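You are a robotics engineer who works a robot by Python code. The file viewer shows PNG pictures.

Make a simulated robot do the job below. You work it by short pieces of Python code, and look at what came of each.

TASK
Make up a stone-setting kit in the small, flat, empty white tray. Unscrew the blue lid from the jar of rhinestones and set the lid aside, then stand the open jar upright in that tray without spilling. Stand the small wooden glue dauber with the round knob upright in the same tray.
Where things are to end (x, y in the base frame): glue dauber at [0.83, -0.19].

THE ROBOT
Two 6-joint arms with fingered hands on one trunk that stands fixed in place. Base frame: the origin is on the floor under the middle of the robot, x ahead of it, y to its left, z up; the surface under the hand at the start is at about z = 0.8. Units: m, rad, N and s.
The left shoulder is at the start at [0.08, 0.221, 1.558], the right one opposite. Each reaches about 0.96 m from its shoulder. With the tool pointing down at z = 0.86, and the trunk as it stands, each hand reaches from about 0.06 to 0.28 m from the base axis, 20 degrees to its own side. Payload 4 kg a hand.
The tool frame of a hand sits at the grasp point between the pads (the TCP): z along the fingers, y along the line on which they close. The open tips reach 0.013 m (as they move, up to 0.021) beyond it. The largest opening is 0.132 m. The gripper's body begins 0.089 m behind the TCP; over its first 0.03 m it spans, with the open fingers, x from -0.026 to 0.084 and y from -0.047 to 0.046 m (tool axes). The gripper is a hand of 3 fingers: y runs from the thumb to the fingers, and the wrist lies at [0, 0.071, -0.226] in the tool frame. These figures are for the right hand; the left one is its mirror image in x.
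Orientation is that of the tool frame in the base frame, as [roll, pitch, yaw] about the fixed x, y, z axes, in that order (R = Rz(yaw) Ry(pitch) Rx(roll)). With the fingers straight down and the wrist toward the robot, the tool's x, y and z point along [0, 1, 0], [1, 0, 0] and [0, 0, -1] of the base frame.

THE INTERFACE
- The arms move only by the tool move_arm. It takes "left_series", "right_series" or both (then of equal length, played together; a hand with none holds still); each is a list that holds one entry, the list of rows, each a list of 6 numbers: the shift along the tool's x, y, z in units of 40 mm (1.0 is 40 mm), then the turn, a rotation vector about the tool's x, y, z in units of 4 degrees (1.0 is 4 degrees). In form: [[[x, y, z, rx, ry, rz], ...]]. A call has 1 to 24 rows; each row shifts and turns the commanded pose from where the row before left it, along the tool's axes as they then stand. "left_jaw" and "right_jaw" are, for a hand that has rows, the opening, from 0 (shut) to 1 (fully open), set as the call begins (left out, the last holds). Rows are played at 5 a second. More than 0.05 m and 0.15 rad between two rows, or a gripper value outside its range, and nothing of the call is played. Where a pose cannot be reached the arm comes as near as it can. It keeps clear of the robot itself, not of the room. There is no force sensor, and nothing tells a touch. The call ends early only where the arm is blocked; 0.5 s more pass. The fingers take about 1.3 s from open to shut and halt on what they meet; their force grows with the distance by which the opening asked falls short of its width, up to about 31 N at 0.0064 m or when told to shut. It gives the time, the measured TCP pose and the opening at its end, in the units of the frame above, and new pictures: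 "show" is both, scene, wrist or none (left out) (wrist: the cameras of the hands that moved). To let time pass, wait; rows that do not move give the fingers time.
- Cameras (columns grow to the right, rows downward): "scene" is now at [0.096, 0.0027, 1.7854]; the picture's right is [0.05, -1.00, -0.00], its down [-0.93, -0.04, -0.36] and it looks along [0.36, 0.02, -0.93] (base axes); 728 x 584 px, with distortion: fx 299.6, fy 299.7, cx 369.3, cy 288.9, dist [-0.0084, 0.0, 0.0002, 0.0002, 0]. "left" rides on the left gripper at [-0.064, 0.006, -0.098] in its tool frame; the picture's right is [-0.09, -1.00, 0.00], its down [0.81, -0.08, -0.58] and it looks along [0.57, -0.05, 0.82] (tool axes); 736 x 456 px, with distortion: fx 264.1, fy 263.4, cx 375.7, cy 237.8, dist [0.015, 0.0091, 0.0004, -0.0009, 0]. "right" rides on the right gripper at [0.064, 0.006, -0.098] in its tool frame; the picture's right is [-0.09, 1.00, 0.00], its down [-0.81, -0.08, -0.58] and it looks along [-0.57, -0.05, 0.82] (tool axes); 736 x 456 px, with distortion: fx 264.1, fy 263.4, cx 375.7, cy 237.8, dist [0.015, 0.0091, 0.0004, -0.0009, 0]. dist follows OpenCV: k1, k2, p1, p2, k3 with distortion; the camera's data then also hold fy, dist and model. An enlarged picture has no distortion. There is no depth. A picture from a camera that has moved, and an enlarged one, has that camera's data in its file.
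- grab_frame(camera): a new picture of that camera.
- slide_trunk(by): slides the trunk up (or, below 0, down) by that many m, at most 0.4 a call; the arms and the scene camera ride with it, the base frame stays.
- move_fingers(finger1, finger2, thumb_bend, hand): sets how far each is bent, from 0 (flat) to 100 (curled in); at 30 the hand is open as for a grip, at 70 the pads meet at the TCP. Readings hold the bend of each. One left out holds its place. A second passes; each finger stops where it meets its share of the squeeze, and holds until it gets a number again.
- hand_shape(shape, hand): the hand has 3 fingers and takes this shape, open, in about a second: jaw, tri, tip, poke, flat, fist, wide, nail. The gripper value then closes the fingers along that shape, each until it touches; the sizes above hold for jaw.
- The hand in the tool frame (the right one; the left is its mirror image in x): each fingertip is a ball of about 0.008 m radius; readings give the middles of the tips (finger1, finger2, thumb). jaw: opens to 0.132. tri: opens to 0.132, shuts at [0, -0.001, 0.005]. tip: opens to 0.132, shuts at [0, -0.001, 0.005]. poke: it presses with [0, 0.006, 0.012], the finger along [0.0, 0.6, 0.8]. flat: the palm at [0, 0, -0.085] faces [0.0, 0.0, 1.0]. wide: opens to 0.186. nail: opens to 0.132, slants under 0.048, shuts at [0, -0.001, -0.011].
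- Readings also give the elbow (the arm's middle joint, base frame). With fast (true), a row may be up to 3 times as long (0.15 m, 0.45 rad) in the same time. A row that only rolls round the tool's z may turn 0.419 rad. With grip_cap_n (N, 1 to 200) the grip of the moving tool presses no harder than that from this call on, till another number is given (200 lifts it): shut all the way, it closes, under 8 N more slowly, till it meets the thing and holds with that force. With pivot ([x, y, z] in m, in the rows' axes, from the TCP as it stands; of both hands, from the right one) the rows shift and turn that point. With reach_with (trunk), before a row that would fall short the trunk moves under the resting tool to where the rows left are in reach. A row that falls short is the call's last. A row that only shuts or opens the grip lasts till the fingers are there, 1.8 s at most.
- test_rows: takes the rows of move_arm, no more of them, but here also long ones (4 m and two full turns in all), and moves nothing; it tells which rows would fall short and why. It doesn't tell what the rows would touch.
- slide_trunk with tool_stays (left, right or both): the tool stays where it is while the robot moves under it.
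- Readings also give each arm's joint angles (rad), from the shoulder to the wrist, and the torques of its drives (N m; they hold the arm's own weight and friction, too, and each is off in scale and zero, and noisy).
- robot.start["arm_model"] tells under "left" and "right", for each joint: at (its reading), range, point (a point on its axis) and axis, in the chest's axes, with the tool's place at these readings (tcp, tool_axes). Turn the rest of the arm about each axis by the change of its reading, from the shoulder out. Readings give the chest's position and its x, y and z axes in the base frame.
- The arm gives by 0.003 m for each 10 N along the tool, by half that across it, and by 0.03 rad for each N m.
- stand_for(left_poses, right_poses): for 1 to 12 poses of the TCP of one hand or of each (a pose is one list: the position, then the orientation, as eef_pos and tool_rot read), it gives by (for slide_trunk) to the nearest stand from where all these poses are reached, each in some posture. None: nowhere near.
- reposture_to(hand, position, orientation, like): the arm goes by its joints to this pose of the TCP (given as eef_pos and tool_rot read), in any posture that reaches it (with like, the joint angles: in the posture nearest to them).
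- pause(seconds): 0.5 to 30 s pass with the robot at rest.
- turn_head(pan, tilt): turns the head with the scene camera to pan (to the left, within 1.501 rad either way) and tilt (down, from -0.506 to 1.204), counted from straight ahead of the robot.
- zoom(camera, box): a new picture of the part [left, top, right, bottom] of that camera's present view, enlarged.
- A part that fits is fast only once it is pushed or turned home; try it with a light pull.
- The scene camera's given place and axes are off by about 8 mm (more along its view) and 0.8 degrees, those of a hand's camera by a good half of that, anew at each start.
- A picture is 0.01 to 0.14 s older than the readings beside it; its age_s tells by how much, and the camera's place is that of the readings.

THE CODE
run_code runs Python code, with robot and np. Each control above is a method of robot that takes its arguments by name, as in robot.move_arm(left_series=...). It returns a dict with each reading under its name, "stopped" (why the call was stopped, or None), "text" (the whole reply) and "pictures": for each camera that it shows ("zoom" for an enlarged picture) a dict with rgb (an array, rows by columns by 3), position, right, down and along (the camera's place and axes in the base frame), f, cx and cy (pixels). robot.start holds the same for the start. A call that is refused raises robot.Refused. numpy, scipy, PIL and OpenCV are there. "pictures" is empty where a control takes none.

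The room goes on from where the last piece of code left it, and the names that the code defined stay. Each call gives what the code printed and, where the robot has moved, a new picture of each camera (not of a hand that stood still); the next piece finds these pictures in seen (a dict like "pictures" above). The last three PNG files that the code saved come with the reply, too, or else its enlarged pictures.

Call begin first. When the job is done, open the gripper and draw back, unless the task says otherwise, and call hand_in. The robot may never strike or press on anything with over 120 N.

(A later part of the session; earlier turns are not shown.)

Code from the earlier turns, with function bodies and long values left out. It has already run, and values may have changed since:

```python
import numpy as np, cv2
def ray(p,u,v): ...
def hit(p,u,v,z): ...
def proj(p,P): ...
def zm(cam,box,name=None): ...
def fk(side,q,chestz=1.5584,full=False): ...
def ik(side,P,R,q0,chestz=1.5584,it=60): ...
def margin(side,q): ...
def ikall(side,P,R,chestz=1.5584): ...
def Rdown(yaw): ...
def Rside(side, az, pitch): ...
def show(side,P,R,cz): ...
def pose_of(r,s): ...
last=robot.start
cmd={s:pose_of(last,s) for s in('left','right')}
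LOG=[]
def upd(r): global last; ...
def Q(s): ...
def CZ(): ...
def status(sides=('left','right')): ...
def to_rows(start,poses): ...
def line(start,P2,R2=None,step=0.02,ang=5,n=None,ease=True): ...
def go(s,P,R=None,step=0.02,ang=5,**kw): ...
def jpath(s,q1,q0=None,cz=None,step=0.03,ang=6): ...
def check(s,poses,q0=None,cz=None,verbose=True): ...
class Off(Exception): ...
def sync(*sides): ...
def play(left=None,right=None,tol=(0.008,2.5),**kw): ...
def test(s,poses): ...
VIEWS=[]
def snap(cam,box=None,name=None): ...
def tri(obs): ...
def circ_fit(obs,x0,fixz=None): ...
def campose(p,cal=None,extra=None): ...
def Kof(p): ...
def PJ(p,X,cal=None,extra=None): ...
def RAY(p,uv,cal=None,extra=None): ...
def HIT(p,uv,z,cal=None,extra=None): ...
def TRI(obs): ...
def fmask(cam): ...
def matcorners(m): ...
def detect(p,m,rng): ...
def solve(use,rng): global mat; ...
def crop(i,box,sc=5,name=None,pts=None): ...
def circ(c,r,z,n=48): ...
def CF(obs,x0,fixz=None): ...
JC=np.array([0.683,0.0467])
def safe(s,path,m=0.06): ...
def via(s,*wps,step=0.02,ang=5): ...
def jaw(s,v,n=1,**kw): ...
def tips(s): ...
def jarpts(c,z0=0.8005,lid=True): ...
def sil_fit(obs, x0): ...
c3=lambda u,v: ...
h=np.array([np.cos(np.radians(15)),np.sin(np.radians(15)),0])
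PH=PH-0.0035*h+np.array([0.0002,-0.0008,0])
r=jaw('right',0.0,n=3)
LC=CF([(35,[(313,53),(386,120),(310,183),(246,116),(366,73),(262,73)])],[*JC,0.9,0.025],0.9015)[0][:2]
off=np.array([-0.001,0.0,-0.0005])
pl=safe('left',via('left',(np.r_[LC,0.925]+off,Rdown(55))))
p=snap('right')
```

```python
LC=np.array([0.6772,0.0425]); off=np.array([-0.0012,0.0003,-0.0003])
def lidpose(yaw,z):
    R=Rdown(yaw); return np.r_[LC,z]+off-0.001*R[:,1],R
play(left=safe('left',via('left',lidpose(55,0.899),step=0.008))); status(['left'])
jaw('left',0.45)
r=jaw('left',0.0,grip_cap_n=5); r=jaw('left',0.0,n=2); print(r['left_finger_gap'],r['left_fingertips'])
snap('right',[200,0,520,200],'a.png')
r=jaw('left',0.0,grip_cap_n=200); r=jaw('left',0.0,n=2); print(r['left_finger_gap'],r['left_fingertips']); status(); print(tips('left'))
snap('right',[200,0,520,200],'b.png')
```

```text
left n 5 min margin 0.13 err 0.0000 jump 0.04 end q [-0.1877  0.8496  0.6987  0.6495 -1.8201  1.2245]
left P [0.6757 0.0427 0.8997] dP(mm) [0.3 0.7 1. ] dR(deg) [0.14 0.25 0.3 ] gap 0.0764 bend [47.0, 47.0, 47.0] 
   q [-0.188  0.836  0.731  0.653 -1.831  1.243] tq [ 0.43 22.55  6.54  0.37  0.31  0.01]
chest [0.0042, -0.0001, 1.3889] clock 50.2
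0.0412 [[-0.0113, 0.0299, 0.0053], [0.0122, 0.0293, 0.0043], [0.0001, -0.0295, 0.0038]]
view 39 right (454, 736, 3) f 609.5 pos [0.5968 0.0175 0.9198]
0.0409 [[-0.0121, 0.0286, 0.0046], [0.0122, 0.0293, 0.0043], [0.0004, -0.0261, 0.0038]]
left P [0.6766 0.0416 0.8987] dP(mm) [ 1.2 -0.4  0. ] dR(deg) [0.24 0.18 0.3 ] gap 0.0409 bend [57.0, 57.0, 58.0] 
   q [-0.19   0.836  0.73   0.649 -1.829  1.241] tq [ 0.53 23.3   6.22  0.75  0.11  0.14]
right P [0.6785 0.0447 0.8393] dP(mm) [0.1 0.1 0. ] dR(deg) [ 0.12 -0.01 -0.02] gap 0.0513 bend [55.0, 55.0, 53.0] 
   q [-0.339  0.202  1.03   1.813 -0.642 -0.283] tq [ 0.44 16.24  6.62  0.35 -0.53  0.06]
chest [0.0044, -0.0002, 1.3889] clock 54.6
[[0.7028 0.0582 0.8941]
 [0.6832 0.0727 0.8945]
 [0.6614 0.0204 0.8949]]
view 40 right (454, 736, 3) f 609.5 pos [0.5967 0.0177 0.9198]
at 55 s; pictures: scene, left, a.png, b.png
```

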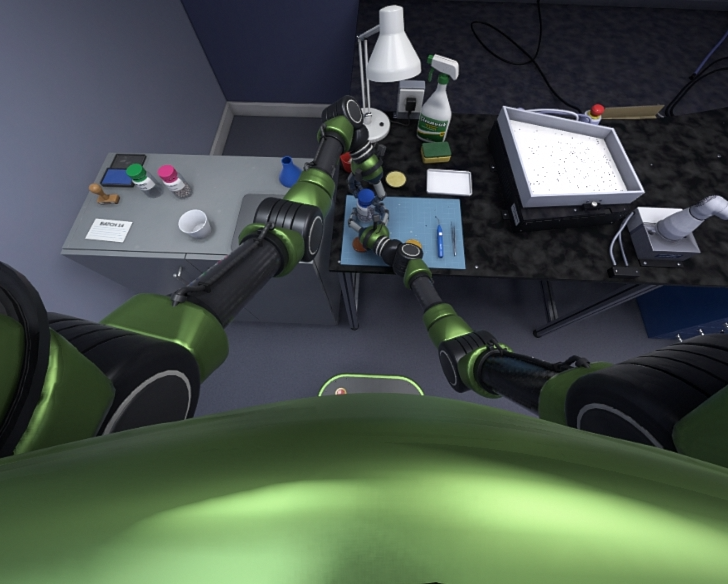

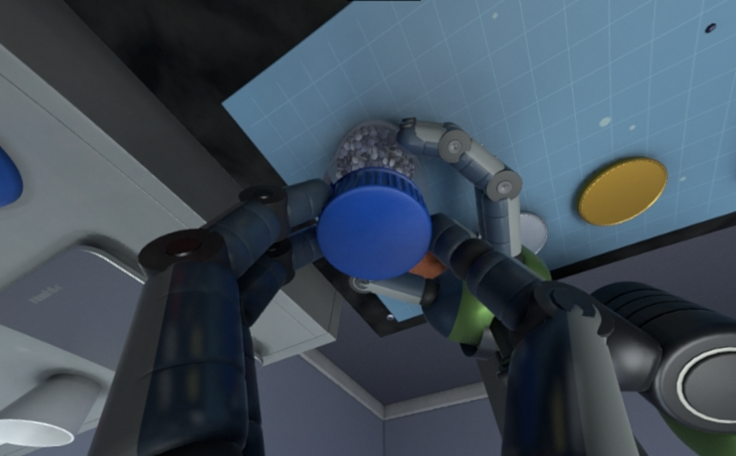

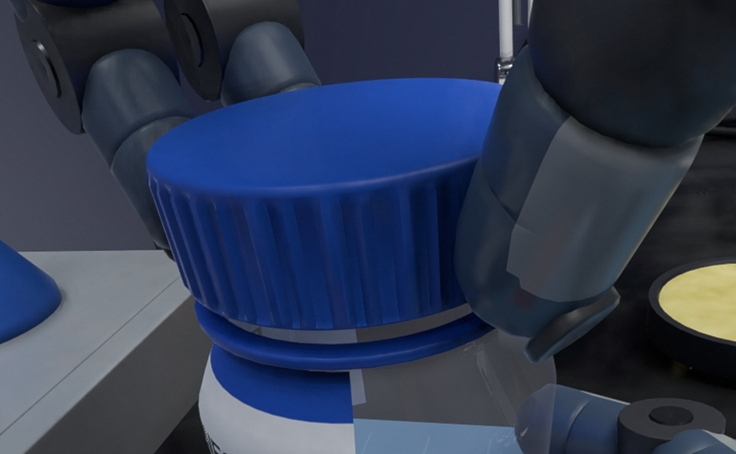

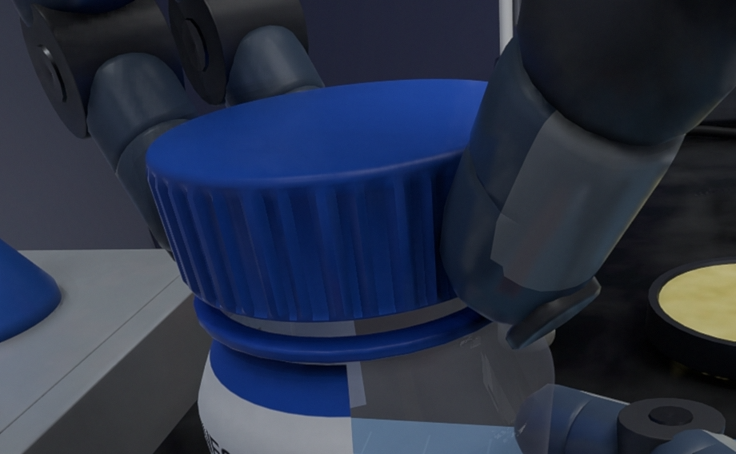

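```python
def turn(y0,y1,z0,z1,stepdeg=4):
    n=int(np.ceil(abs(y1-y0)/stepdeg)); return [lidpose(y0+(y1-y0)*k/n,z0+(z1-z0)*k/n) for k in range(1,n+1)]
play(left=safe('left',turn(55,85,0.899,0.8992,3)),tol=(0.008,5)); status(); print(last['left_fingertips'],last['right_fingertips'])
snap('right',[200,0,520,330],'a.png')
```

```text
left n 10 min margin 0.20 err 0.0000 jump 0.05 end q [-0.1782  0.6903  0.9924  0.695  -1.5983  1.7122]
left P [0.6776 0.0422 0.8993] dP(mm) [1.7 0.4 0.4] dR(deg) [ 0.21  0.04 -0.65] gap 0.0411 bend [57.0, 57.0, 58.0] 
   q [-0.182  0.686  1.009  0.691 -1.609  1.712] tq [ 1.19 22.62  7.65  0.39  0.92  0.19]
right P [0.6787 0.0452 0.8395] dP(mm) [0.3 0.6 0.2] dR(deg) [0.02 0.08 0.56] gap 0.0507 bend [55.0, 55.0, 54.0] 
   q [-0.333  0.204  1.028  1.803 -0.656 -0.276] tq [ 1.05 14.34  5.98  0.47  0.01  0.12]
chest [0.0043, -0.0001, 1.3889] clock 57.3
[[-0.0121, 0.0286, 0.0046], [0.0122, 0.0293, 0.0043], [0.0002, -0.0268, 0.0034]] [[0.0119, 0.0334, 0.0044], [-0.0122, 0.0342, 0.0048], [0.0006, -0.0334, 0.0034]]
view 41 right (454, 736, 3) f 367.4 pos [0.5989 0.0157 0.92  ]
at 57 s; pictures: scene, left, a.png
```

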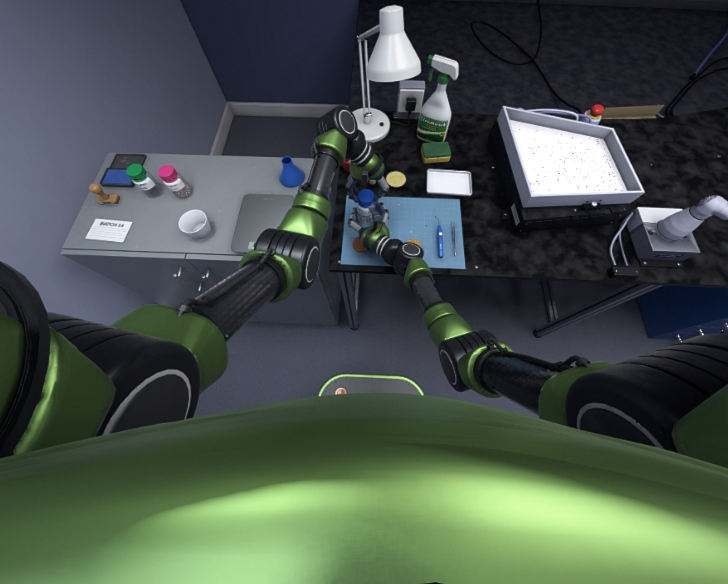

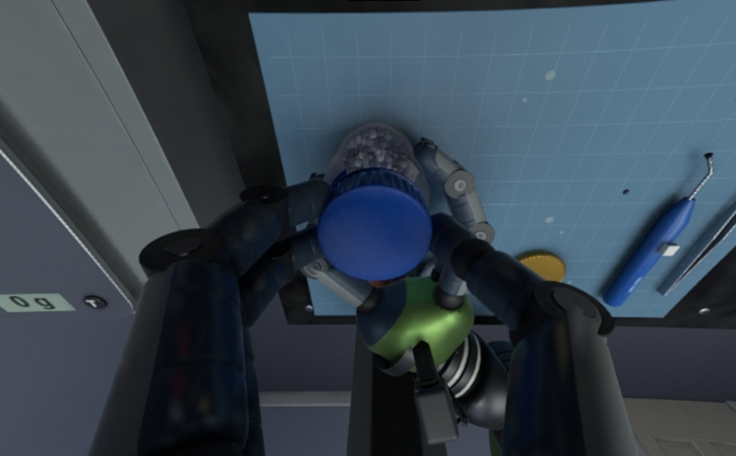

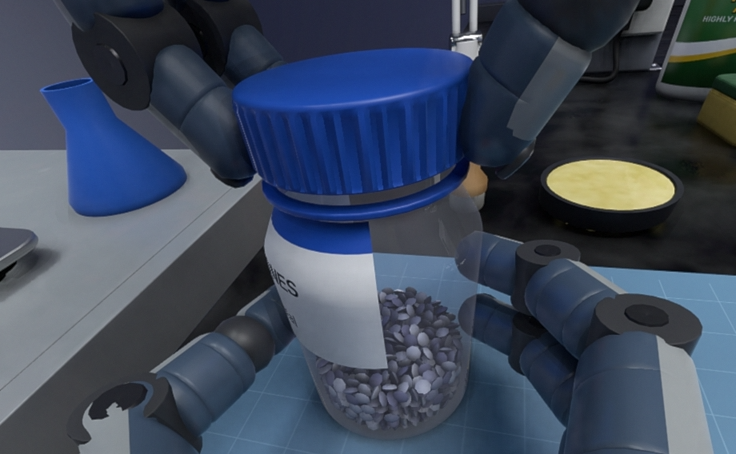

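```python
play(left=safe('left',turn(85,140,0.8992,0.8997,4)),tol=(0.008,5)); status(); print(last['left_fingertips'],last['right_fingertips'])
snap('right',[200,0,520,330],'a.png')
```

```text
left n 14 min margin 0.34 err 0.0000 jump 0.08 end q [-0.2405  0.5149  1.2936  0.3121 -1.181   2.6588]
left P [0.6789 0.0436 0.8993] dP(mm) [ 2.1  1.4 -0.1] dR(deg) [ 0.15 -0.08 -0.18] gap 0.0415 bend [57.0, 57.0, 58.0] 
   q [-0.243  0.51   1.306  0.305 -1.187  2.662] tq [-0.61 20.07  7.47  0.71  1.38  0.15]
right P [0.6787 0.0446 0.8394] dP(mm) [ 0.3 -0.   0.1] dR(deg) [ 0.19  0.01 -0.14] gap 0.0506 bend [56.0, 55.0, 54.0] 
   q [-0.337  0.204  1.025  1.817 -0.646 -0.286] tq [-0.53 16.48  7.08  0.25 -1.16 -0.13]
chest [0.0039, -0.0001, 1.3889] clock 60.6
[[-0.0121, 0.0286, 0.0046], [0.0112, 0.0291, 0.0044], [0.0002, -0.0268, 0.0034]] [[0.0126, 0.0315, 0.0053], [-0.0118, 0.0321, 0.0049], [0.0006, -0.0334, 0.0034]]
view 42 right (454, 736, 3) f 367.4 pos [0.5968 0.0161 0.9193]
at 61 s; pictures: scene, left, a.png
```

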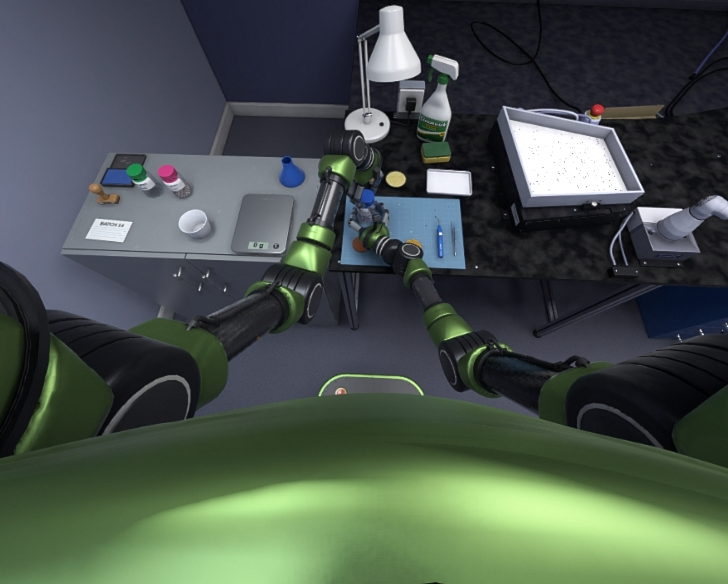

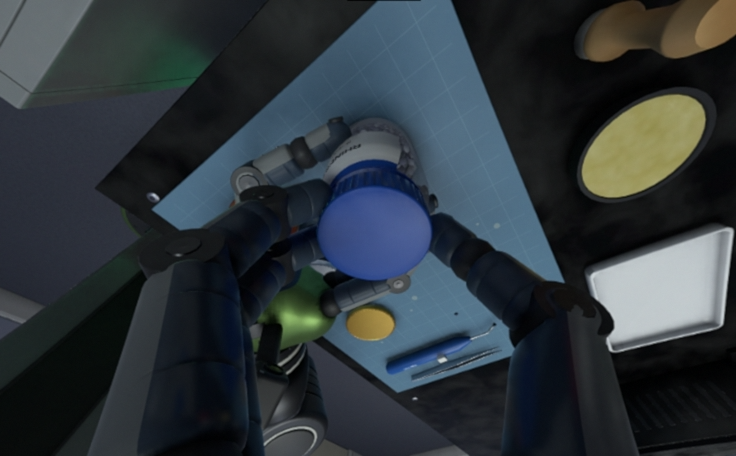

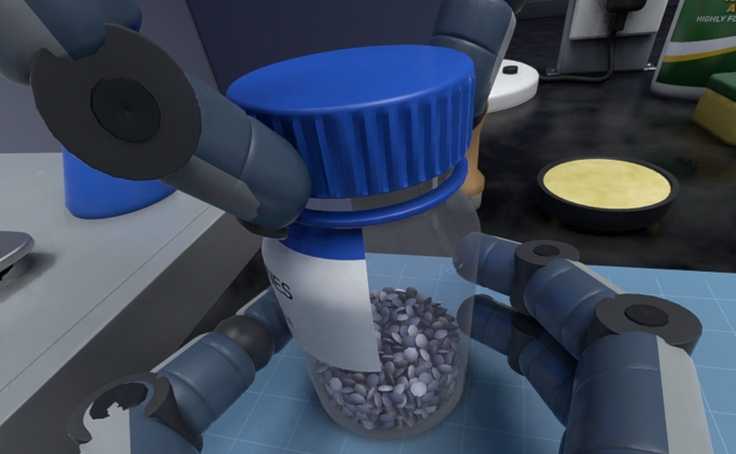

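```python
off=np.array([-0.0015,-0.0001,-0.0003])
def stroke(z0,z1,y0=55,y1=140,cur=140,cap=200):
    jaw('left',0.52)
    play(left=safe('left',turn(cur,y0,z0,z0,7)))
    jaw('left',0.42)
    jaw('left',0.0,grip_cap_n=5); jaw('left',0.0,n=1); r=jaw('left',0.0,grip_cap_n=cap); print('gap',r['left_finger_gap'],r['left_fingertips'])
    play(left=safe('left',turn(y0,y1,z0,z1,4)),tol=(0.008,5)); status(); print(last['left_fingertips'],last['right_fingertips'])
stroke(0.8998,0.9006)
snap('right',[200,0,520,330],'a.png')
```

```text
left n 13 min margin 0.18 err 0.0000 jump 0.13 end q [-0.1884  0.8478  0.7046  0.6503 -1.8228  1.2275]
gap 0.0406 [[-0.0116, 0.0263, 0.0051], [0.0119, 0.0297, 0.0048], [0.0001, -0.0272, 0.0027]]
left n 22 min margin 0.21 err 0.0000 jump 0.08 end q [-0.2413  0.5147  1.2967  0.3112 -1.1834  2.6606]
left P [0.6793 0.0416 0.9007] dP(mm) [ 2.8 -0.2  0.4] dR(deg) [ 0.28 -0.2  -0.18] gap 0.0406 bend [59.0, 57.0, 58.0] 
   q [-0.241  0.51   1.307  0.309 -1.187  2.656] tq [-2.54 19.89  6.69  1.82  1.35  0.54]
right P [0.6777 0.0437 0.841 ] dP(mm) [-0.7 -0.9  1.7] dR(deg) [ 0.58  0.21 -0.12] gap 0.0504 bend [56.0, 55.0, 54.0] 
   q [-0.335  0.202  1.028  1.82  -0.649 -0.284] tq [-2.54 16.48  6.72 -0.19 -1.61 -0.09]
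chest [0.0037, -0.0002, 1.3889] clock 73.4
[[-0.0116, 0.0263, 0.0051], [0.0119, 0.0297, 0.0048], [0.0001, -0.0272, 0.0027]] [[0.0118, 0.0327, 0.0053], [-0.0118, 0.0321, 0.0049], [0.0, -0.0326, 0.0031]]
view 43 right (454, 736, 3) f 367.4 pos [0.5969 0.0138 0.9206]
at 73 s; pictures: scene, a.png
```

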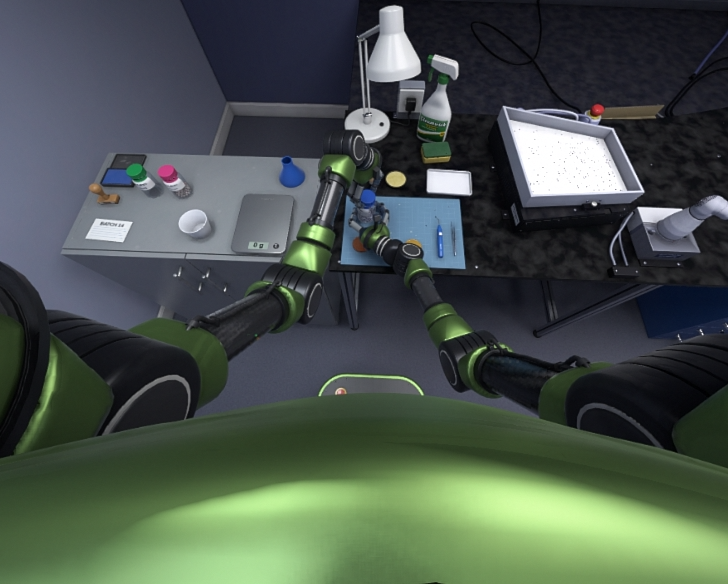

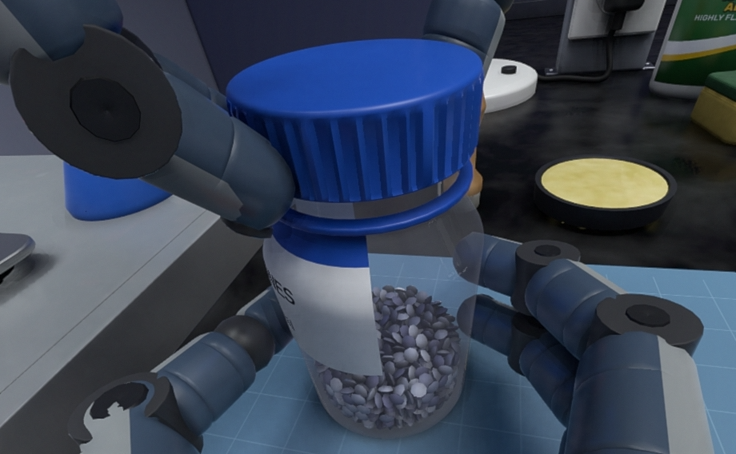

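```python
jaw('left',0.55)
play(left=safe('left',turn(140,90,0.9006,0.9006,7))); status()
a=snap('left',[290,110,470,300],'a.png'); b=snap('right',[200,0,520,330],'b.png'); c=snap('scene',[335,175,405,245],'c.png')
```

```text
left n 8 min margin 0.45 err 0.0000 jump 0.12 end q [-0.1803  0.6673  1.0372  0.6847 -1.5586  1.7944]
left P [0.6786 0.0411 0.8996] dP(mm) [ 2.9 -0.3 -0.7] dR(deg) [ 0.21 -0.34 -0.21] gap 0.0728 bend [48.0, 48.0, 48.0] 
   q [-0.182  0.661  1.054  0.681 -1.564  1.796] tq [ 0.78 21.51  5.89  0.47  0.47 -0.04]
right P [0.6776 0.0453 0.8389] dP(mm) [-0.8  0.7 -0.4] dR(deg) [-0.02  0.07 -0.14] gap 0.0504 bend [56.0, 55.0, 54.0] 
   q [-0.339  0.202  1.03   1.813 -0.642 -0.283] tq [ 1.3  16.04  7.48  0.36 -0.62 -0.14]
chest [0.0042, -0.0001, 1.3889] clock 77.0
view 44 left (454, 736, 3) f 631.5 pos [0.7421 0.0465 0.9983]
view 45 right (454, 736, 3) f 367.4 pos [0.5962 0.0171 0.9192]
view 46 scene (581, 728, 3) f 2482.1 pos [0.0947 0.0028 1.6165]
at 77 s; pictures: scene, left, a.png, b.png, c.png
```

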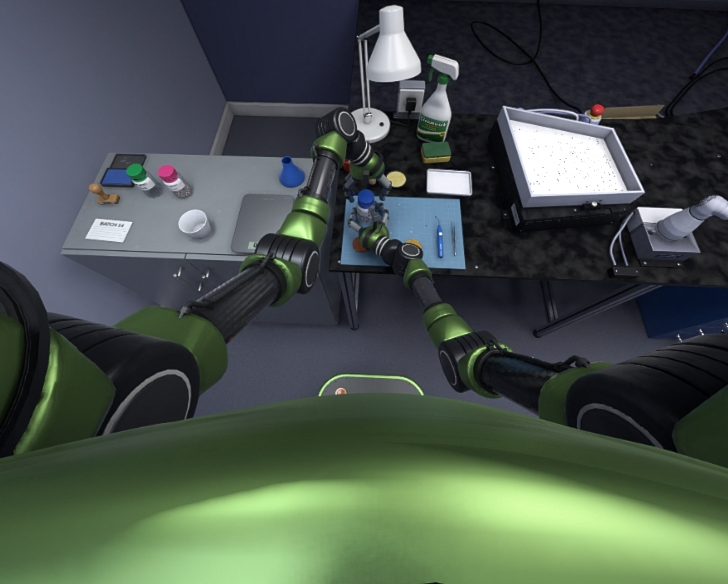

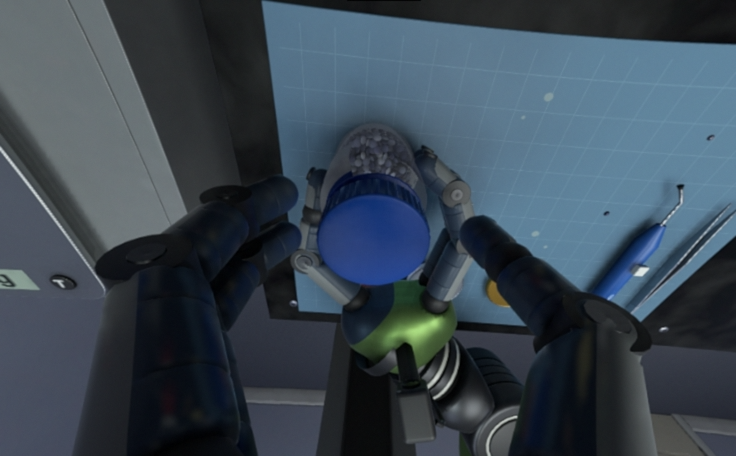

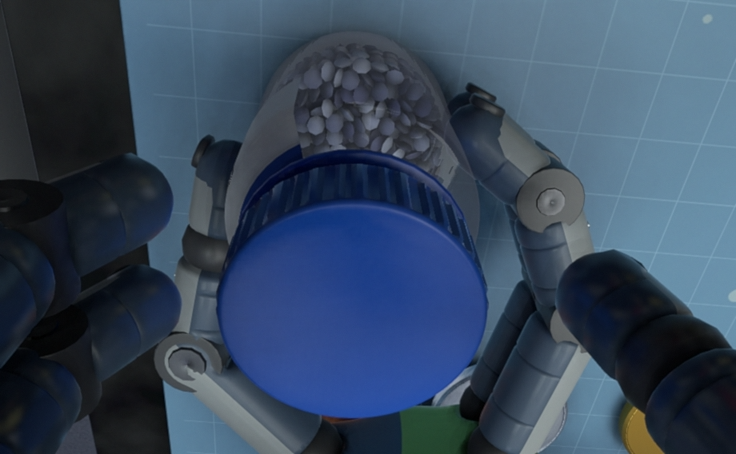

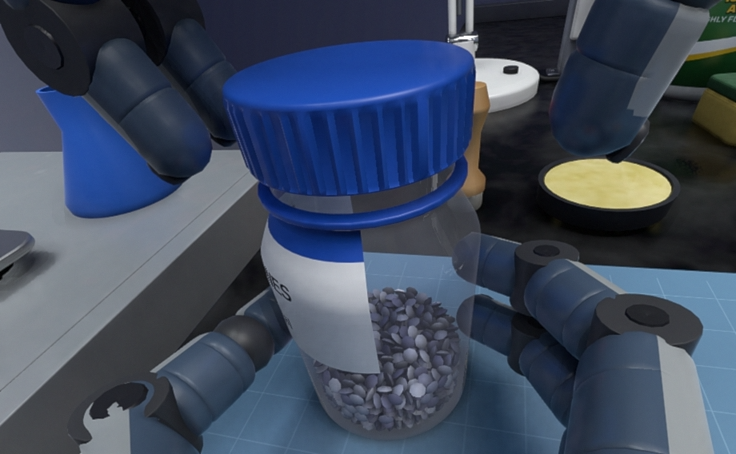

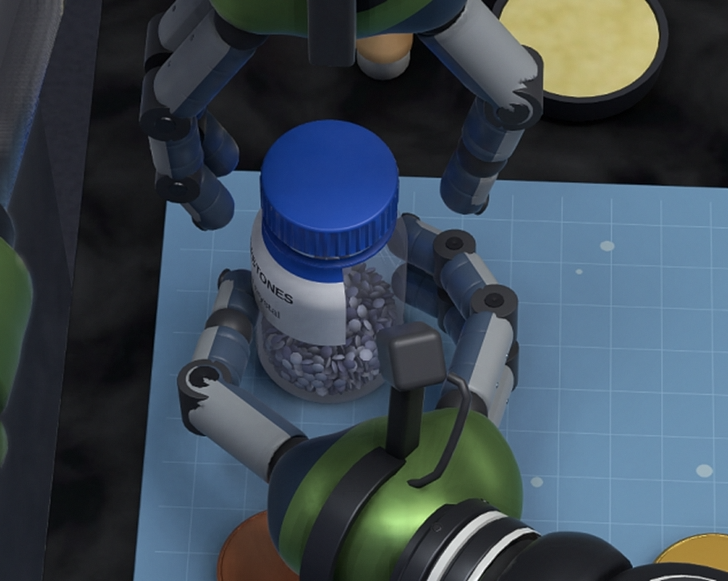

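```python
def lid_in_left(p,z):
    im=p['rgb'].astype(float); m=((im[...,2]>im[...,1]*1.35)&(im[...,2]>im[...,0]*1.6)&(im[...,2]>55)).astype(np.uint8)
    return m
print(CF([(44,[(219,310),(250,385),(352,417),(455,385),(487,310),(352,203),(270,228),(440,232)]),(45,[(223,95),(330,52),(430,41),(474,58),(320,105),(420,85)]),(46,[(329,120),(398,176),(329,230),(261,172)])],[*LC,0.903,0.0245]))
print(CF([(44,[(219,310),(250,385),(352,417),(455,385),(487,310),(352,203),(270,228),(440,232)])],[*LC,0.903,0.0245],0.9035))
L=[l for l in LOG if l['clock']>45]
```

```text
(array([0.6737, 0.0428, 0.904 , 0.0241]), np.float64(0.003390159068499484))
(array([0.6724, 0.0435, 0.903 , 0.0246]), np.float64(0.000936503220715864))
at 77 s; pictures: none, as the robot has not moved
```

```python
LC=np.array([0.6732,0.0434]); off=np.array([-0.0022,0.0,0.0])
stroke(0.9006,0.9014,cur=90,cap=16)
snap('right',[200,0,520,330],'a.png')
```

```text
left n 5 min margin 0.16 err 0.0000 jump 0.12 end q [-0.1882  0.8216  0.7572  0.6545 -1.8439  1.244 ]
gap 0.0424 [[-0.0112, 0.0294, 0.0051], [0.012, 0.0299, 0.005], [0.0003, -0.0286, 0.0025]]
left n 22 min margin 0.19 err 0.0000 jump 0.08 end q [-0.2416  0.5005  1.3198  0.3099 -1.1918  2.6638]
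left P [0.6767 0.0431 0.9   ] dP(mm) [ 4.9  0.3 -1.4] dR(deg) [-0.11  0.14 -0.12] gap 0.0424 bend [57.0, 57.0, 57.0] 
   q [-0.241  0.504  1.318  0.312 -1.194  2.658] tq [-0.36 19.35  6.56  0.56  0.89  0.23]
right P [0.6774 0.045  0.839 ] dP(mm) [-1.   0.4 -0.3] dR(deg) [ 0.16  0.12 -0.09] gap 0.0504 bend [56.0, 55.0, 54.0] 
   q [-0.337  0.202  1.028  1.815 -0.646 -0.283] tq [ 0.15 17.47  6.92  0.23 -0.77 -0.21]
chest [0.0045, 0.0, 1.3885] clock 87.7
[[-0.0112, 0.0294, 0.0051], [0.012, 0.0299, 0.005], [0.0003, -0.0286, 0.0025]] [[0.0119, 0.0311, 0.0037], [-0.0118, 0.0321, 0.0049], [0.0, -0.0326, 0.0031]]
view 47 right (454, 736, 3) f 367.4 pos [0.5964 0.0162 0.9199]
at 88 s; pictures: scene, left, a.png
```

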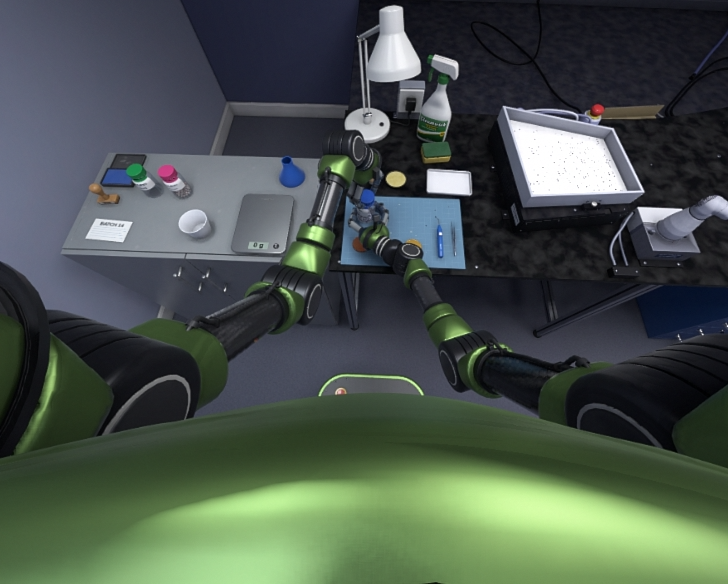

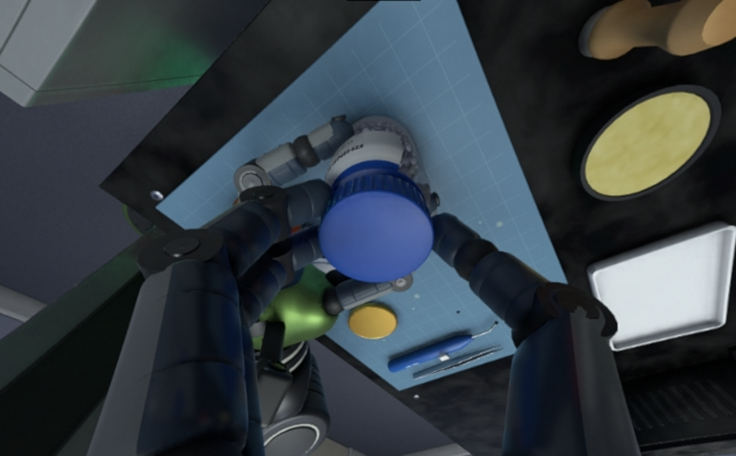

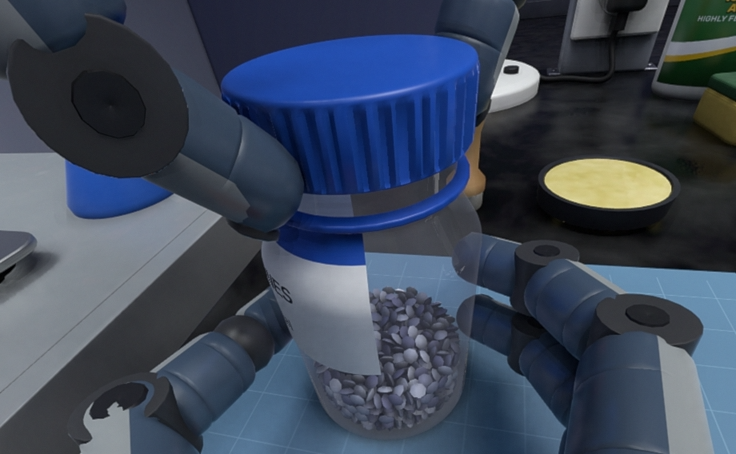

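```python
P,R=cmd['left']
play(left=line(cmd['left'],P+[0,0,0.003],n=2)); status()
snap('right',[200,0,520,330],'a.png')
```

```text
left P [0.6753 0.0418 0.9028] dP(mm) [ 3.5 -1.  -1.6] dR(deg) [ 0.18  0.04 -0.29] gap 0.0424 bend [57.0, 57.0, 57.0] 
   q [-0.241  0.504  1.325  0.311 -1.199  2.66 ] tq [-0.7  20.74  8.    0.87  0.82  0.32]
right P [0.6779 0.0454 0.8403] dP(mm) [-0.5  0.8  1. ] dR(deg) [ 0.32 -0.02  0.02] gap 0.0504 bend [56.0, 55.0, 54.0] 
   q [-0.337  0.201  1.031  1.815 -0.648 -0.281] tq [ 0.43 14.33  5.68  0.05 -0.58  0.16]
chest [0.0045, 0.0, 1.3885] clock 88.5
view 48 right (454, 736, 3) f 367.4 pos [0.5972 0.0163 0.9211]
at 88 s; pictures: scene, a.png
```

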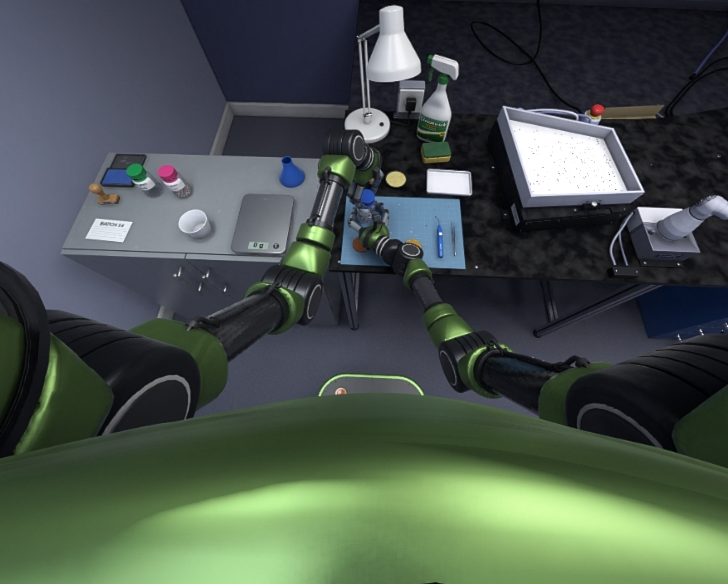

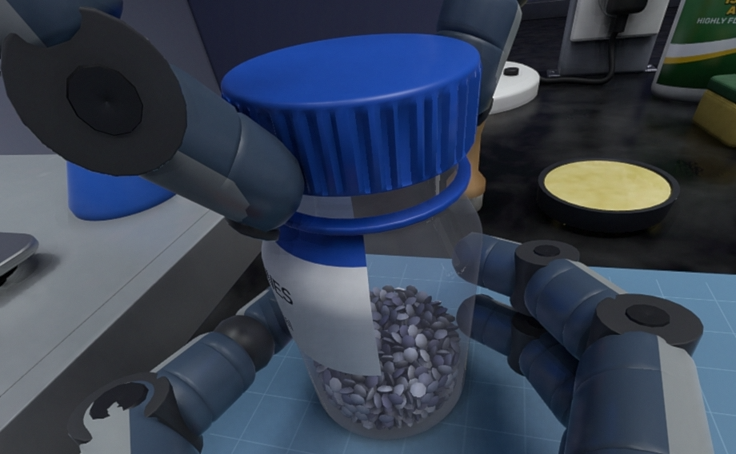

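```python
play(left=line(cmd['left'],P+[0,0,0.0005],n=2))
def drift(s):
    return pose_of(last,s)[0]-cmd[s][0]
def stroke(z0,z1,y0=55,y1=140,cur=140,cap=16):
    global off
    jaw('left',0.52); d=[drift('left')]
    play(left=safe('left',turn(cur,y0,z0,z0,7))); d.append(drift('left'))
    jaw('left',0.46); d.append(drift('left'))
    off=-np.mean(d,0); print('drift',np.array(d)*1000)
    play(left=[lidpose(y0,z0)])
    jaw('left',0.0,grip_cap_n=5); jaw('left',0.0,n=1); r=jaw('left',0.0,grip_cap_n=cap); print('gap',r['left_finger_gap'],r['left_fingertips'])
    play(left=safe('left',turn(y0,y1,z0,z1,4)),tol=(0.009,5)); status(); print(last['left_fingertips'],last['right_fingertips'])
def pull(d=0.003):
    P,R=cmd['left']; play(left=line(cmd['left'],P+[0,0,d],n=2),tol=(0.009,5)); status()
off=np.array([-0.0035,0.0003,0.0008])
stroke(0.9014,0.9024)
snap('right',[200,0,520,330],'a.png')
pull(); snap('right',[200,0,520,330],'b.png')
```

```text
left n 13 min margin 0.15 err 0.0000 jump 0.12 end q [-0.1881  0.814   0.7774  0.6567 -1.8539  1.2519]
drift [[ 4.134  -0.4572 -1.    ]
 [ 5.0736  0.3192 -1.2   ]
 [ 4.9736  0.5192 -1.2   ]]
gap 0.0411 [[-0.0117, 0.0308, 0.0043], [0.0122, 0.0294, 0.0036], [-0.0008, -0.0278, 0.0033]]
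left n 22 min margin 0.18 err 0.0000 jump 0.07 end q [-0.2429  0.4944  1.3366  0.3079 -1.2016  2.6686]
left P [0.674  0.041  0.9009] dP(mm) [ 4.8 -1.6 -2.6] dR(deg) [-0.08  0.26 -0.18] gap 0.0411 bend [57.0, 58.0, 58.0] 
   q [-0.243  0.501  1.326  0.312 -1.199  2.663] tq [ 0.01 16.16  6.01  0.07  0.6   0.18]
right P [0.6771 0.0454 0.8388] dP(mm) [-1.3  0.8 -0.5] dR(deg) [-0.08 -0.01 -0.13] gap 0.0504 bend [56.0, 55.0, 54.0] 
   q [-0.339  0.202  1.028  1.813 -0.642 -0.284] tq [ 1.04 17.48  7.34  0.3  -0.58 -0.05]
chest [0.0033, -0.0004, 1.3881] clock 102.5
[[-0.0125, 0.0297, 0.0052], [0.0122, 0.0294, 0.0036], [-0.0008, -0.0278, 0.0033]] [[0.0117, 0.0313, 0.0047], [-0.0118, 0.0321, 0.0049], [0.0, -0.0326, 0.0031]]
view 49 right (454, 736, 3) f 367.4 pos [0.5971 0.0171 0.9206]
left P [0.6726 0.0411 0.9034] dP(mm) [ 3.4 -1.5 -3.1] dR(deg) [-0.08  0.26 -0.18] gap 0.0411 bend [57.0, 58.0, 58.0] 
   q [-0.243  0.499  1.335  0.311 -1.206  2.667] tq [ 0.94 18.53  6.72  0.27  0.69  0.12]
right P [0.6769 0.0453 0.839 ] dP(mm) [-1.5  0.7 -0.3] dR(deg) [-0.06 -0.06 -0.13] gap 0.0504 bend [56.0, 55.0, 54.0] 
   q [-0.339  0.202  1.03   1.813 -0.642 -0.284] tq [ 1.38 17.7   6.92  0.42 -0.52 -0.06]
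chest [0.0033, -0.0004, 1.3881] clock 103.2
view 50 right (454, 736, 3) f 367.4 pos [0.5971 0.0171 0.9207]
at 104 s; pictures: scene, a.png, b.png
```

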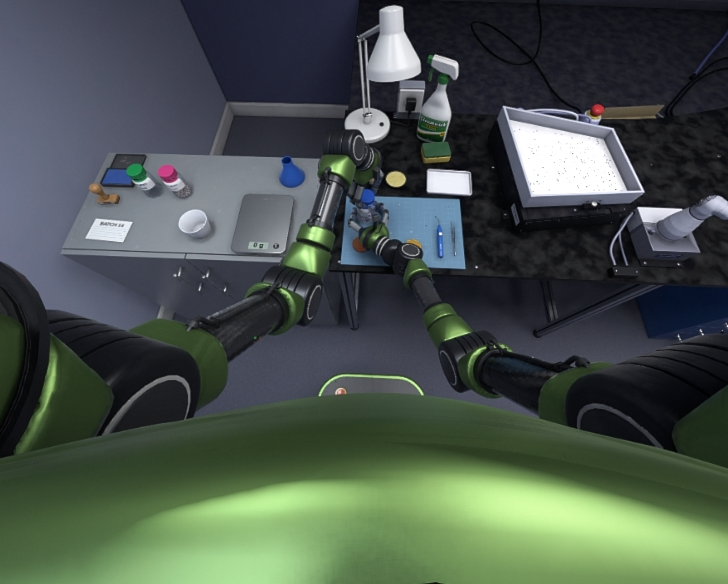

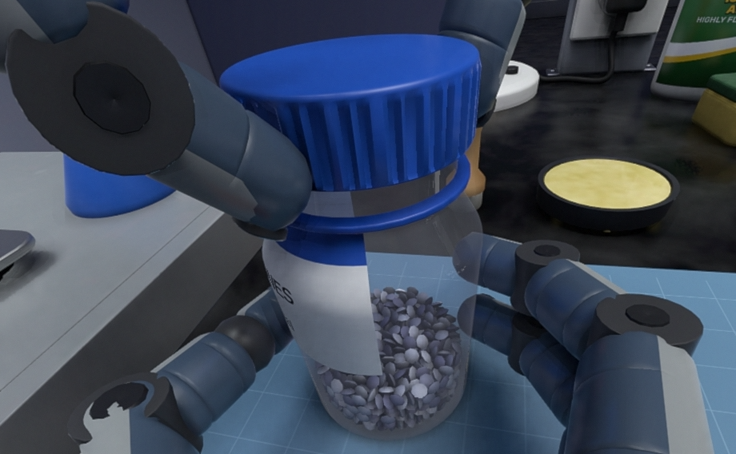

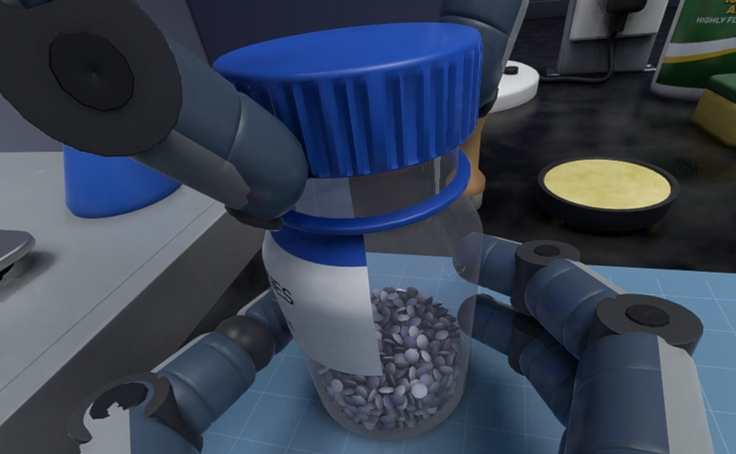

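```python
P,R=cmd['left']
play(left=safe('left',line(cmd['left'],P+[0,0,0.018],step=0.003)),tol=(0.009,3)); snap('right',[200,0,520,330],'a.png')
play(left=safe('left',line(cmd['left'],P+[0,0,0.06],step=0.01)),tol=(0.009,3)); status(); snap('right',[200,0,520,330],'b.png')
for cz in (1.32,1.29,1.26):
    print(cz)
    for yaw in (90,110,130): print(' L',yaw,[x for x in show('left',[0.71,-0.10,0.812],Rdown(yaw),cz) if x[0][4]<0],[x for x in show('left',[0.71,-0.1,0.96],Rdown(yaw),cz) if x[0][4]<0])
    print(' Lnow',[x for x in show('left',*cmd['left'],cz) if x[0][4]<0],'R now',[x for x in show('right',*cmd['right'],cz) if x[0][4]<0])
    for az in (-20,-10,0): print(' R tray',az,[x for x in show('right',[0.824,-0.266,0.842],Rside('right',az,10),cz) if x[0][4]<0])
```

```text
left n 8 min margin 0.31 err 0.0000 jump 0.01 end q [-0.2429  0.5062  1.3844  0.3015 -1.2585  2.6876]
view 51 right (454, 736, 3) f 367.4 pos [0.5973 0.0171 0.9207]
left n 6 min margin 0.28 err 0.0000 jump 0.02 end q [-0.2429  0.5371  1.4595  0.2932 -1.3598  2.7197]
left P [0.6737 0.042  0.9659] dP(mm) [ 4.5 -0.6 -0.6] dR(deg) [-0.08  0.26 -0.18] gap 0.0411 bend [57.0, 58.0, 58.0] 
   q [-0.243  0.541  1.452  0.297 -1.356  2.716] tq [ 0.88 18.94  6.95  0.21  0.79  0.09]
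right P [0.6774 0.0454 0.8388] dP(mm) [-1.   0.8 -0.5] dR(deg) [ 0.02  0.02 -0.13] gap 0.0504 bend [56.0, 55.0, 54.0] 
   q [-0.339  0.202  1.028  1.813 -0.642 -0.283] tq [ 1.17 16.67  7.4   0.37 -0.53 -0.08]
chest [0.0035, -0.0004, 1.3881] clock 107.2
view 52 right (454, 736, 3) f 367.4 pos [0.5974 0.0171 0.9207]
1.32
 L 90 [] [([-0.38, 1.0, 0.79, 0.64, -1.5, 2.0], 0.5)]
 L 110 [([-0.4, 0.95, 0.46, 0.6, -0.98, 2.08], 0.42)] [([-0.4, 0.91, 0.96, 0.5, -1.38, 2.35], 0.63)]
 L 130 [([-0.43, 0.84, 0.67, 0.36, -0.89, 2.56], 0.44)] [([-0.43, 0.86, 1.06, 0.29, -1.29, 2.71], 0.3)]
 Lnow [([-0.24, 0.61, 1.55, 0.29, -1.51, 2.77], 0.24)] R now [([-0.33, 0.14, 1.32, 1.5, -0.63, 0.11], 1.25)]
 R tray -20 [([0.07, 0.42, 0.93, 1.73, -0.43, -0.13], 0.9)]
 R tray -10 [([0.15, 0.44, 0.89, 1.65, -0.67, -0.1], 0.86)]
 R tray 0 [([0.22, 0.51, 0.78, 1.62, -0.91, -0.14], 0.75)]
1.29
 L 90 [] [([-0.38, 1.02, 0.84, 0.64, -1.56, 2.04], 0.45)]
 L 110 [([-0.4, 0.9, 0.64, 0.56, -1.09, 2.17], 0.61)] [([-0.4, 0.94, 1.0, 0.5, -1.44, 2.38], 0.57)]
 L 130 [([-0.43, 0.82, 0.79, 0.34, -0.99, 2.6], 0.4)] [([-0.43, 0.89, 1.1, 0.29, -1.35, 2.73], 0.28)]
 Lnow [([-0.24, 0.65, 1.57, 0.29, -1.58, 2.78], 0.22)] R now [([-0.33, 0.13, 1.43, 1.37, -0.64, 0.26], 1.14)]
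 R tray -20 [([0.07, 0.39, 1.07, 1.5, -0.42, 0.13], 1.03)]
 R tray -10 [([0.15, 0.41, 1.04, 1.51, -0.67, 0.08], 1.0)]
 R tray 0 [([0.22, 0.47, 0.94, 1.52, -0.91, 0.01], 0.91)]
1.26
 L 90 [([-0.38, 1.02, 0.5, 0.67, -1.29, 1.83], 0.46)] [([-0.38, 1.05, 0.87, 0.64, -1.61, 2.08], 0.4)]
 L 110 [([-0.4, 0.88, 0.76, 0.54, -1.18, 2.23], 0.73)] [([-0.4, 0.97, 1.03, 0.49, -1.49, 2.41], 0.52)]
 L 130 [([-0.43, 0.81, 0.89, 0.32, -1.08, 2.64], 0.37)] [([-0.43, 0.92, 1.13, 0.28, -1.4, 2.74], 0.26)]
 Lnow [([-0.24, 0.69, 1.59, 0.29, -1.64, 2.8], 0.2)] R now [([-0.33, 0.12, 1.52, 1.26, -0.66, 0.4], 1.04)]
 R tray -20 [([0.07, 0.37, 1.18, 1.29, -0.44, 0.36], 1.15)]
 R tray -10 [([0.15, 0.39, 1.15, 1.39, -0.68, 0.24], 1.12)]
 R tray 0 [([0.22, 0.44, 1.07, 1.45, -0.92, 0.14], 1.04)]
at 107 s; pictures: scene, left, a.png, b.png
```

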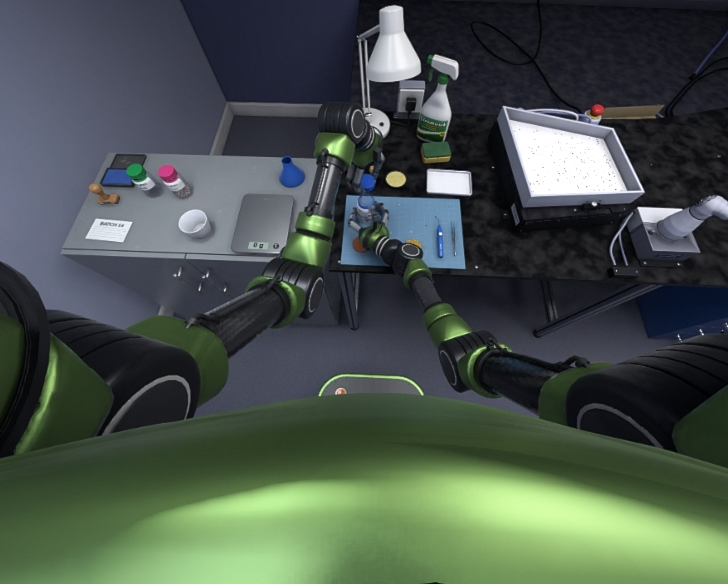

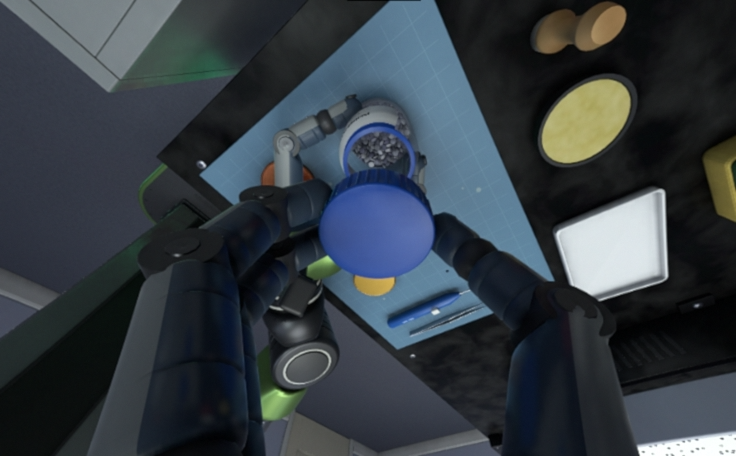

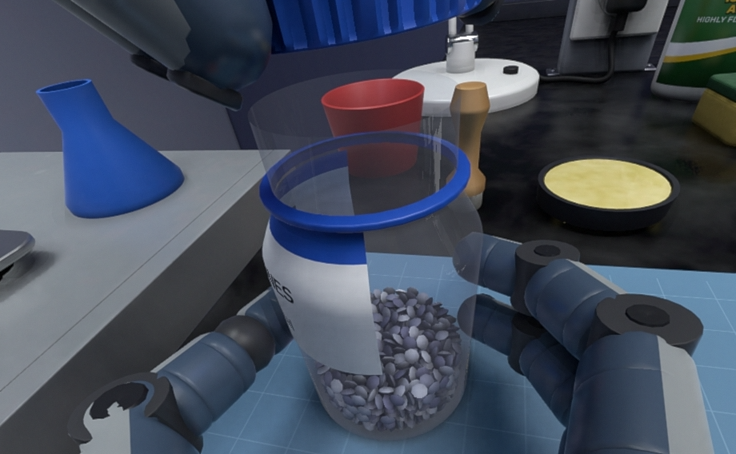

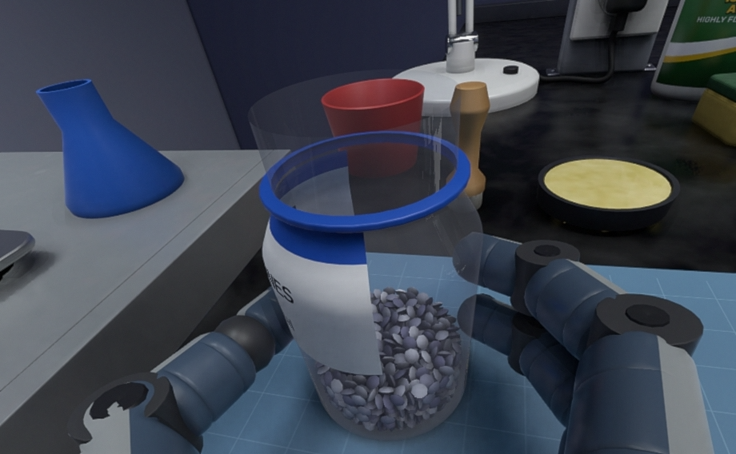

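```python
jaw('right',0.0,grip_cap_n=5); jaw('right',0.45); jaw('right',0.62)
b4={s:pose_of(last,s) for s in cmd}
r=upd(robot.slide_trunk(by=-0.09,tool_stays='both')); print(r['text'][-400:]); status()
print({s:(pose_of(last,s)[0]-b4[s][0])*1000 for s in cmd})
sync()
snap('right',[200,0,520,330],'b.png')
```

```text
0.0051], [0.0006, -0.05, 0.0044]]
right_joint angles: [-0.339, 0.119, 0.0, 1.417, 1.395, -0.632, 0.234]
right_joint torques: [1.01, 15.44, -3.38, 7.17, 0.48, 0.02, -0.08]
right_elbow: [0.1581, -0.1935, 0.9295]
trunk travel left (down, up): [-0.551, 0.289]
chest position: [0.0038, -0.0007, 1.2983]
chest axes: [[1.0, 0.0, -0.0029], [0.0, 1.0, 0.0], [0.0029, 0.0, 1.0]]
head pan, tilt: [0.045, 1.201]
left P [0.6749 0.0417 0.9664] dP(mm) [ 5.7 -0.9 -0.1] dR(deg) [-0.07  0.1  -0.18] gap 0.0411 bend [57.0, 58.0, 58.0] 
   q [-0.243  0.642  1.562  0.29  -1.559  2.777] tq [ 1.08 20.08  5.22  0.18  0.87  0.  ]
right P [0.6773 0.0452 0.8393] dP(mm) [-1.1  0.6  0. ] dR(deg) [ 0.02  0.02 -0.13] gap 0.0811 bend [45.0, 46.0, 45.0] 
   q [-0.339  0.119  1.417  1.395 -0.632  0.234] tq [ 1.01 15.44  7.17  0.48  0.02 -0.08]
chest [0.0038, -0.0007, 1.2983] clock 111.7
{'left': array([ 1.2, -0.3,  0.5]), 'right': array([ 0. , -0.2,  0.3])}
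view 53 right (454, 736, 3) f 367.4 pos [0.5959 0.0164 0.9206]
at 112 s; pictures: scene, right, b.png
```

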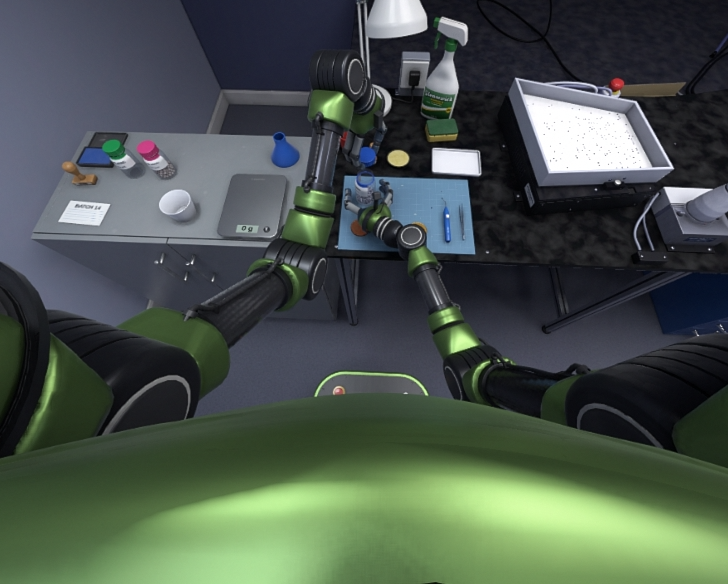

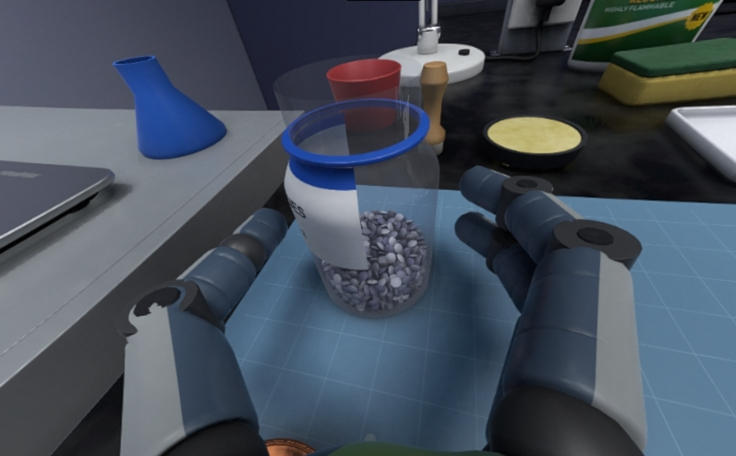

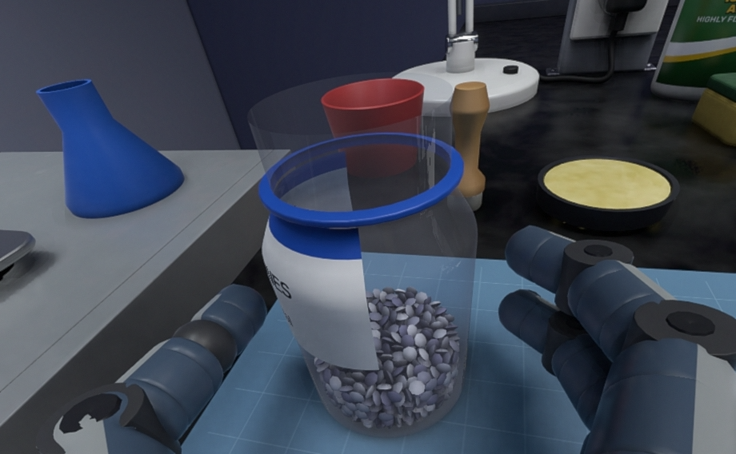

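```python
print(HIT(VIEWS[0],[(458,302),(511,288),(422,364),(459,330),(320,280)],0.801))
LP=np.array([0.713,-0.115])
pl=safe('left',via('left',([0.69,-0.04,0.96],Rdown(120)),([*LP,0.92],Rdown(108)),([*LP,0.83],Rdown(108)),step=0.015))
play(left=pl); status()
snap('scene',[330,140,490,260],'a.png')
```

```text
[[ 0.7107 -0.184   0.801 ]
 [ 0.7266 -0.2299  0.801 ]
 [ 0.649  -0.1521  0.801 ]
 [ 0.6831 -0.1841  0.801 ]
 [ 0.7275 -0.0656  0.801 ]]
left n 22 min margin 0.25 err 0.0000 jump 0.09 end q [-0.4137  0.959   0.5515  0.576  -1.078   2.1334]
left P [ 0.7124 -0.1165  0.8266] dP(mm) [-0.6 -1.5 -3.4] dR(deg) [ 0.   -0.12  0.14] gap 0.0411 bend [57.0, 58.0, 58.0] 
   q [-0.417  0.932  0.604  0.564 -1.093  2.15 ] tq [ 1.03 24.41  6.1   0.43  0.81  0.  ]
right P [0.6771 0.0436 0.8397] dP(mm) [-0.2 -1.6  0.4] dR(deg) [0. 0. 0.] gap 0.0811 bend [45.0, 46.0, 45.0] 
   q [-0.339  0.119  1.417  1.398 -0.632  0.23 ] tq [ 0.68 15.47  6.96  0.39 -0.01 -0.03]
chest [0.004, -0.0012, 1.2985] clock 116.6
view 54 scene (581, 728, 3) f 1358.2 pos [0.0943 0.002  1.5256]
at 117 s; pictures: scene, left, a.png
```

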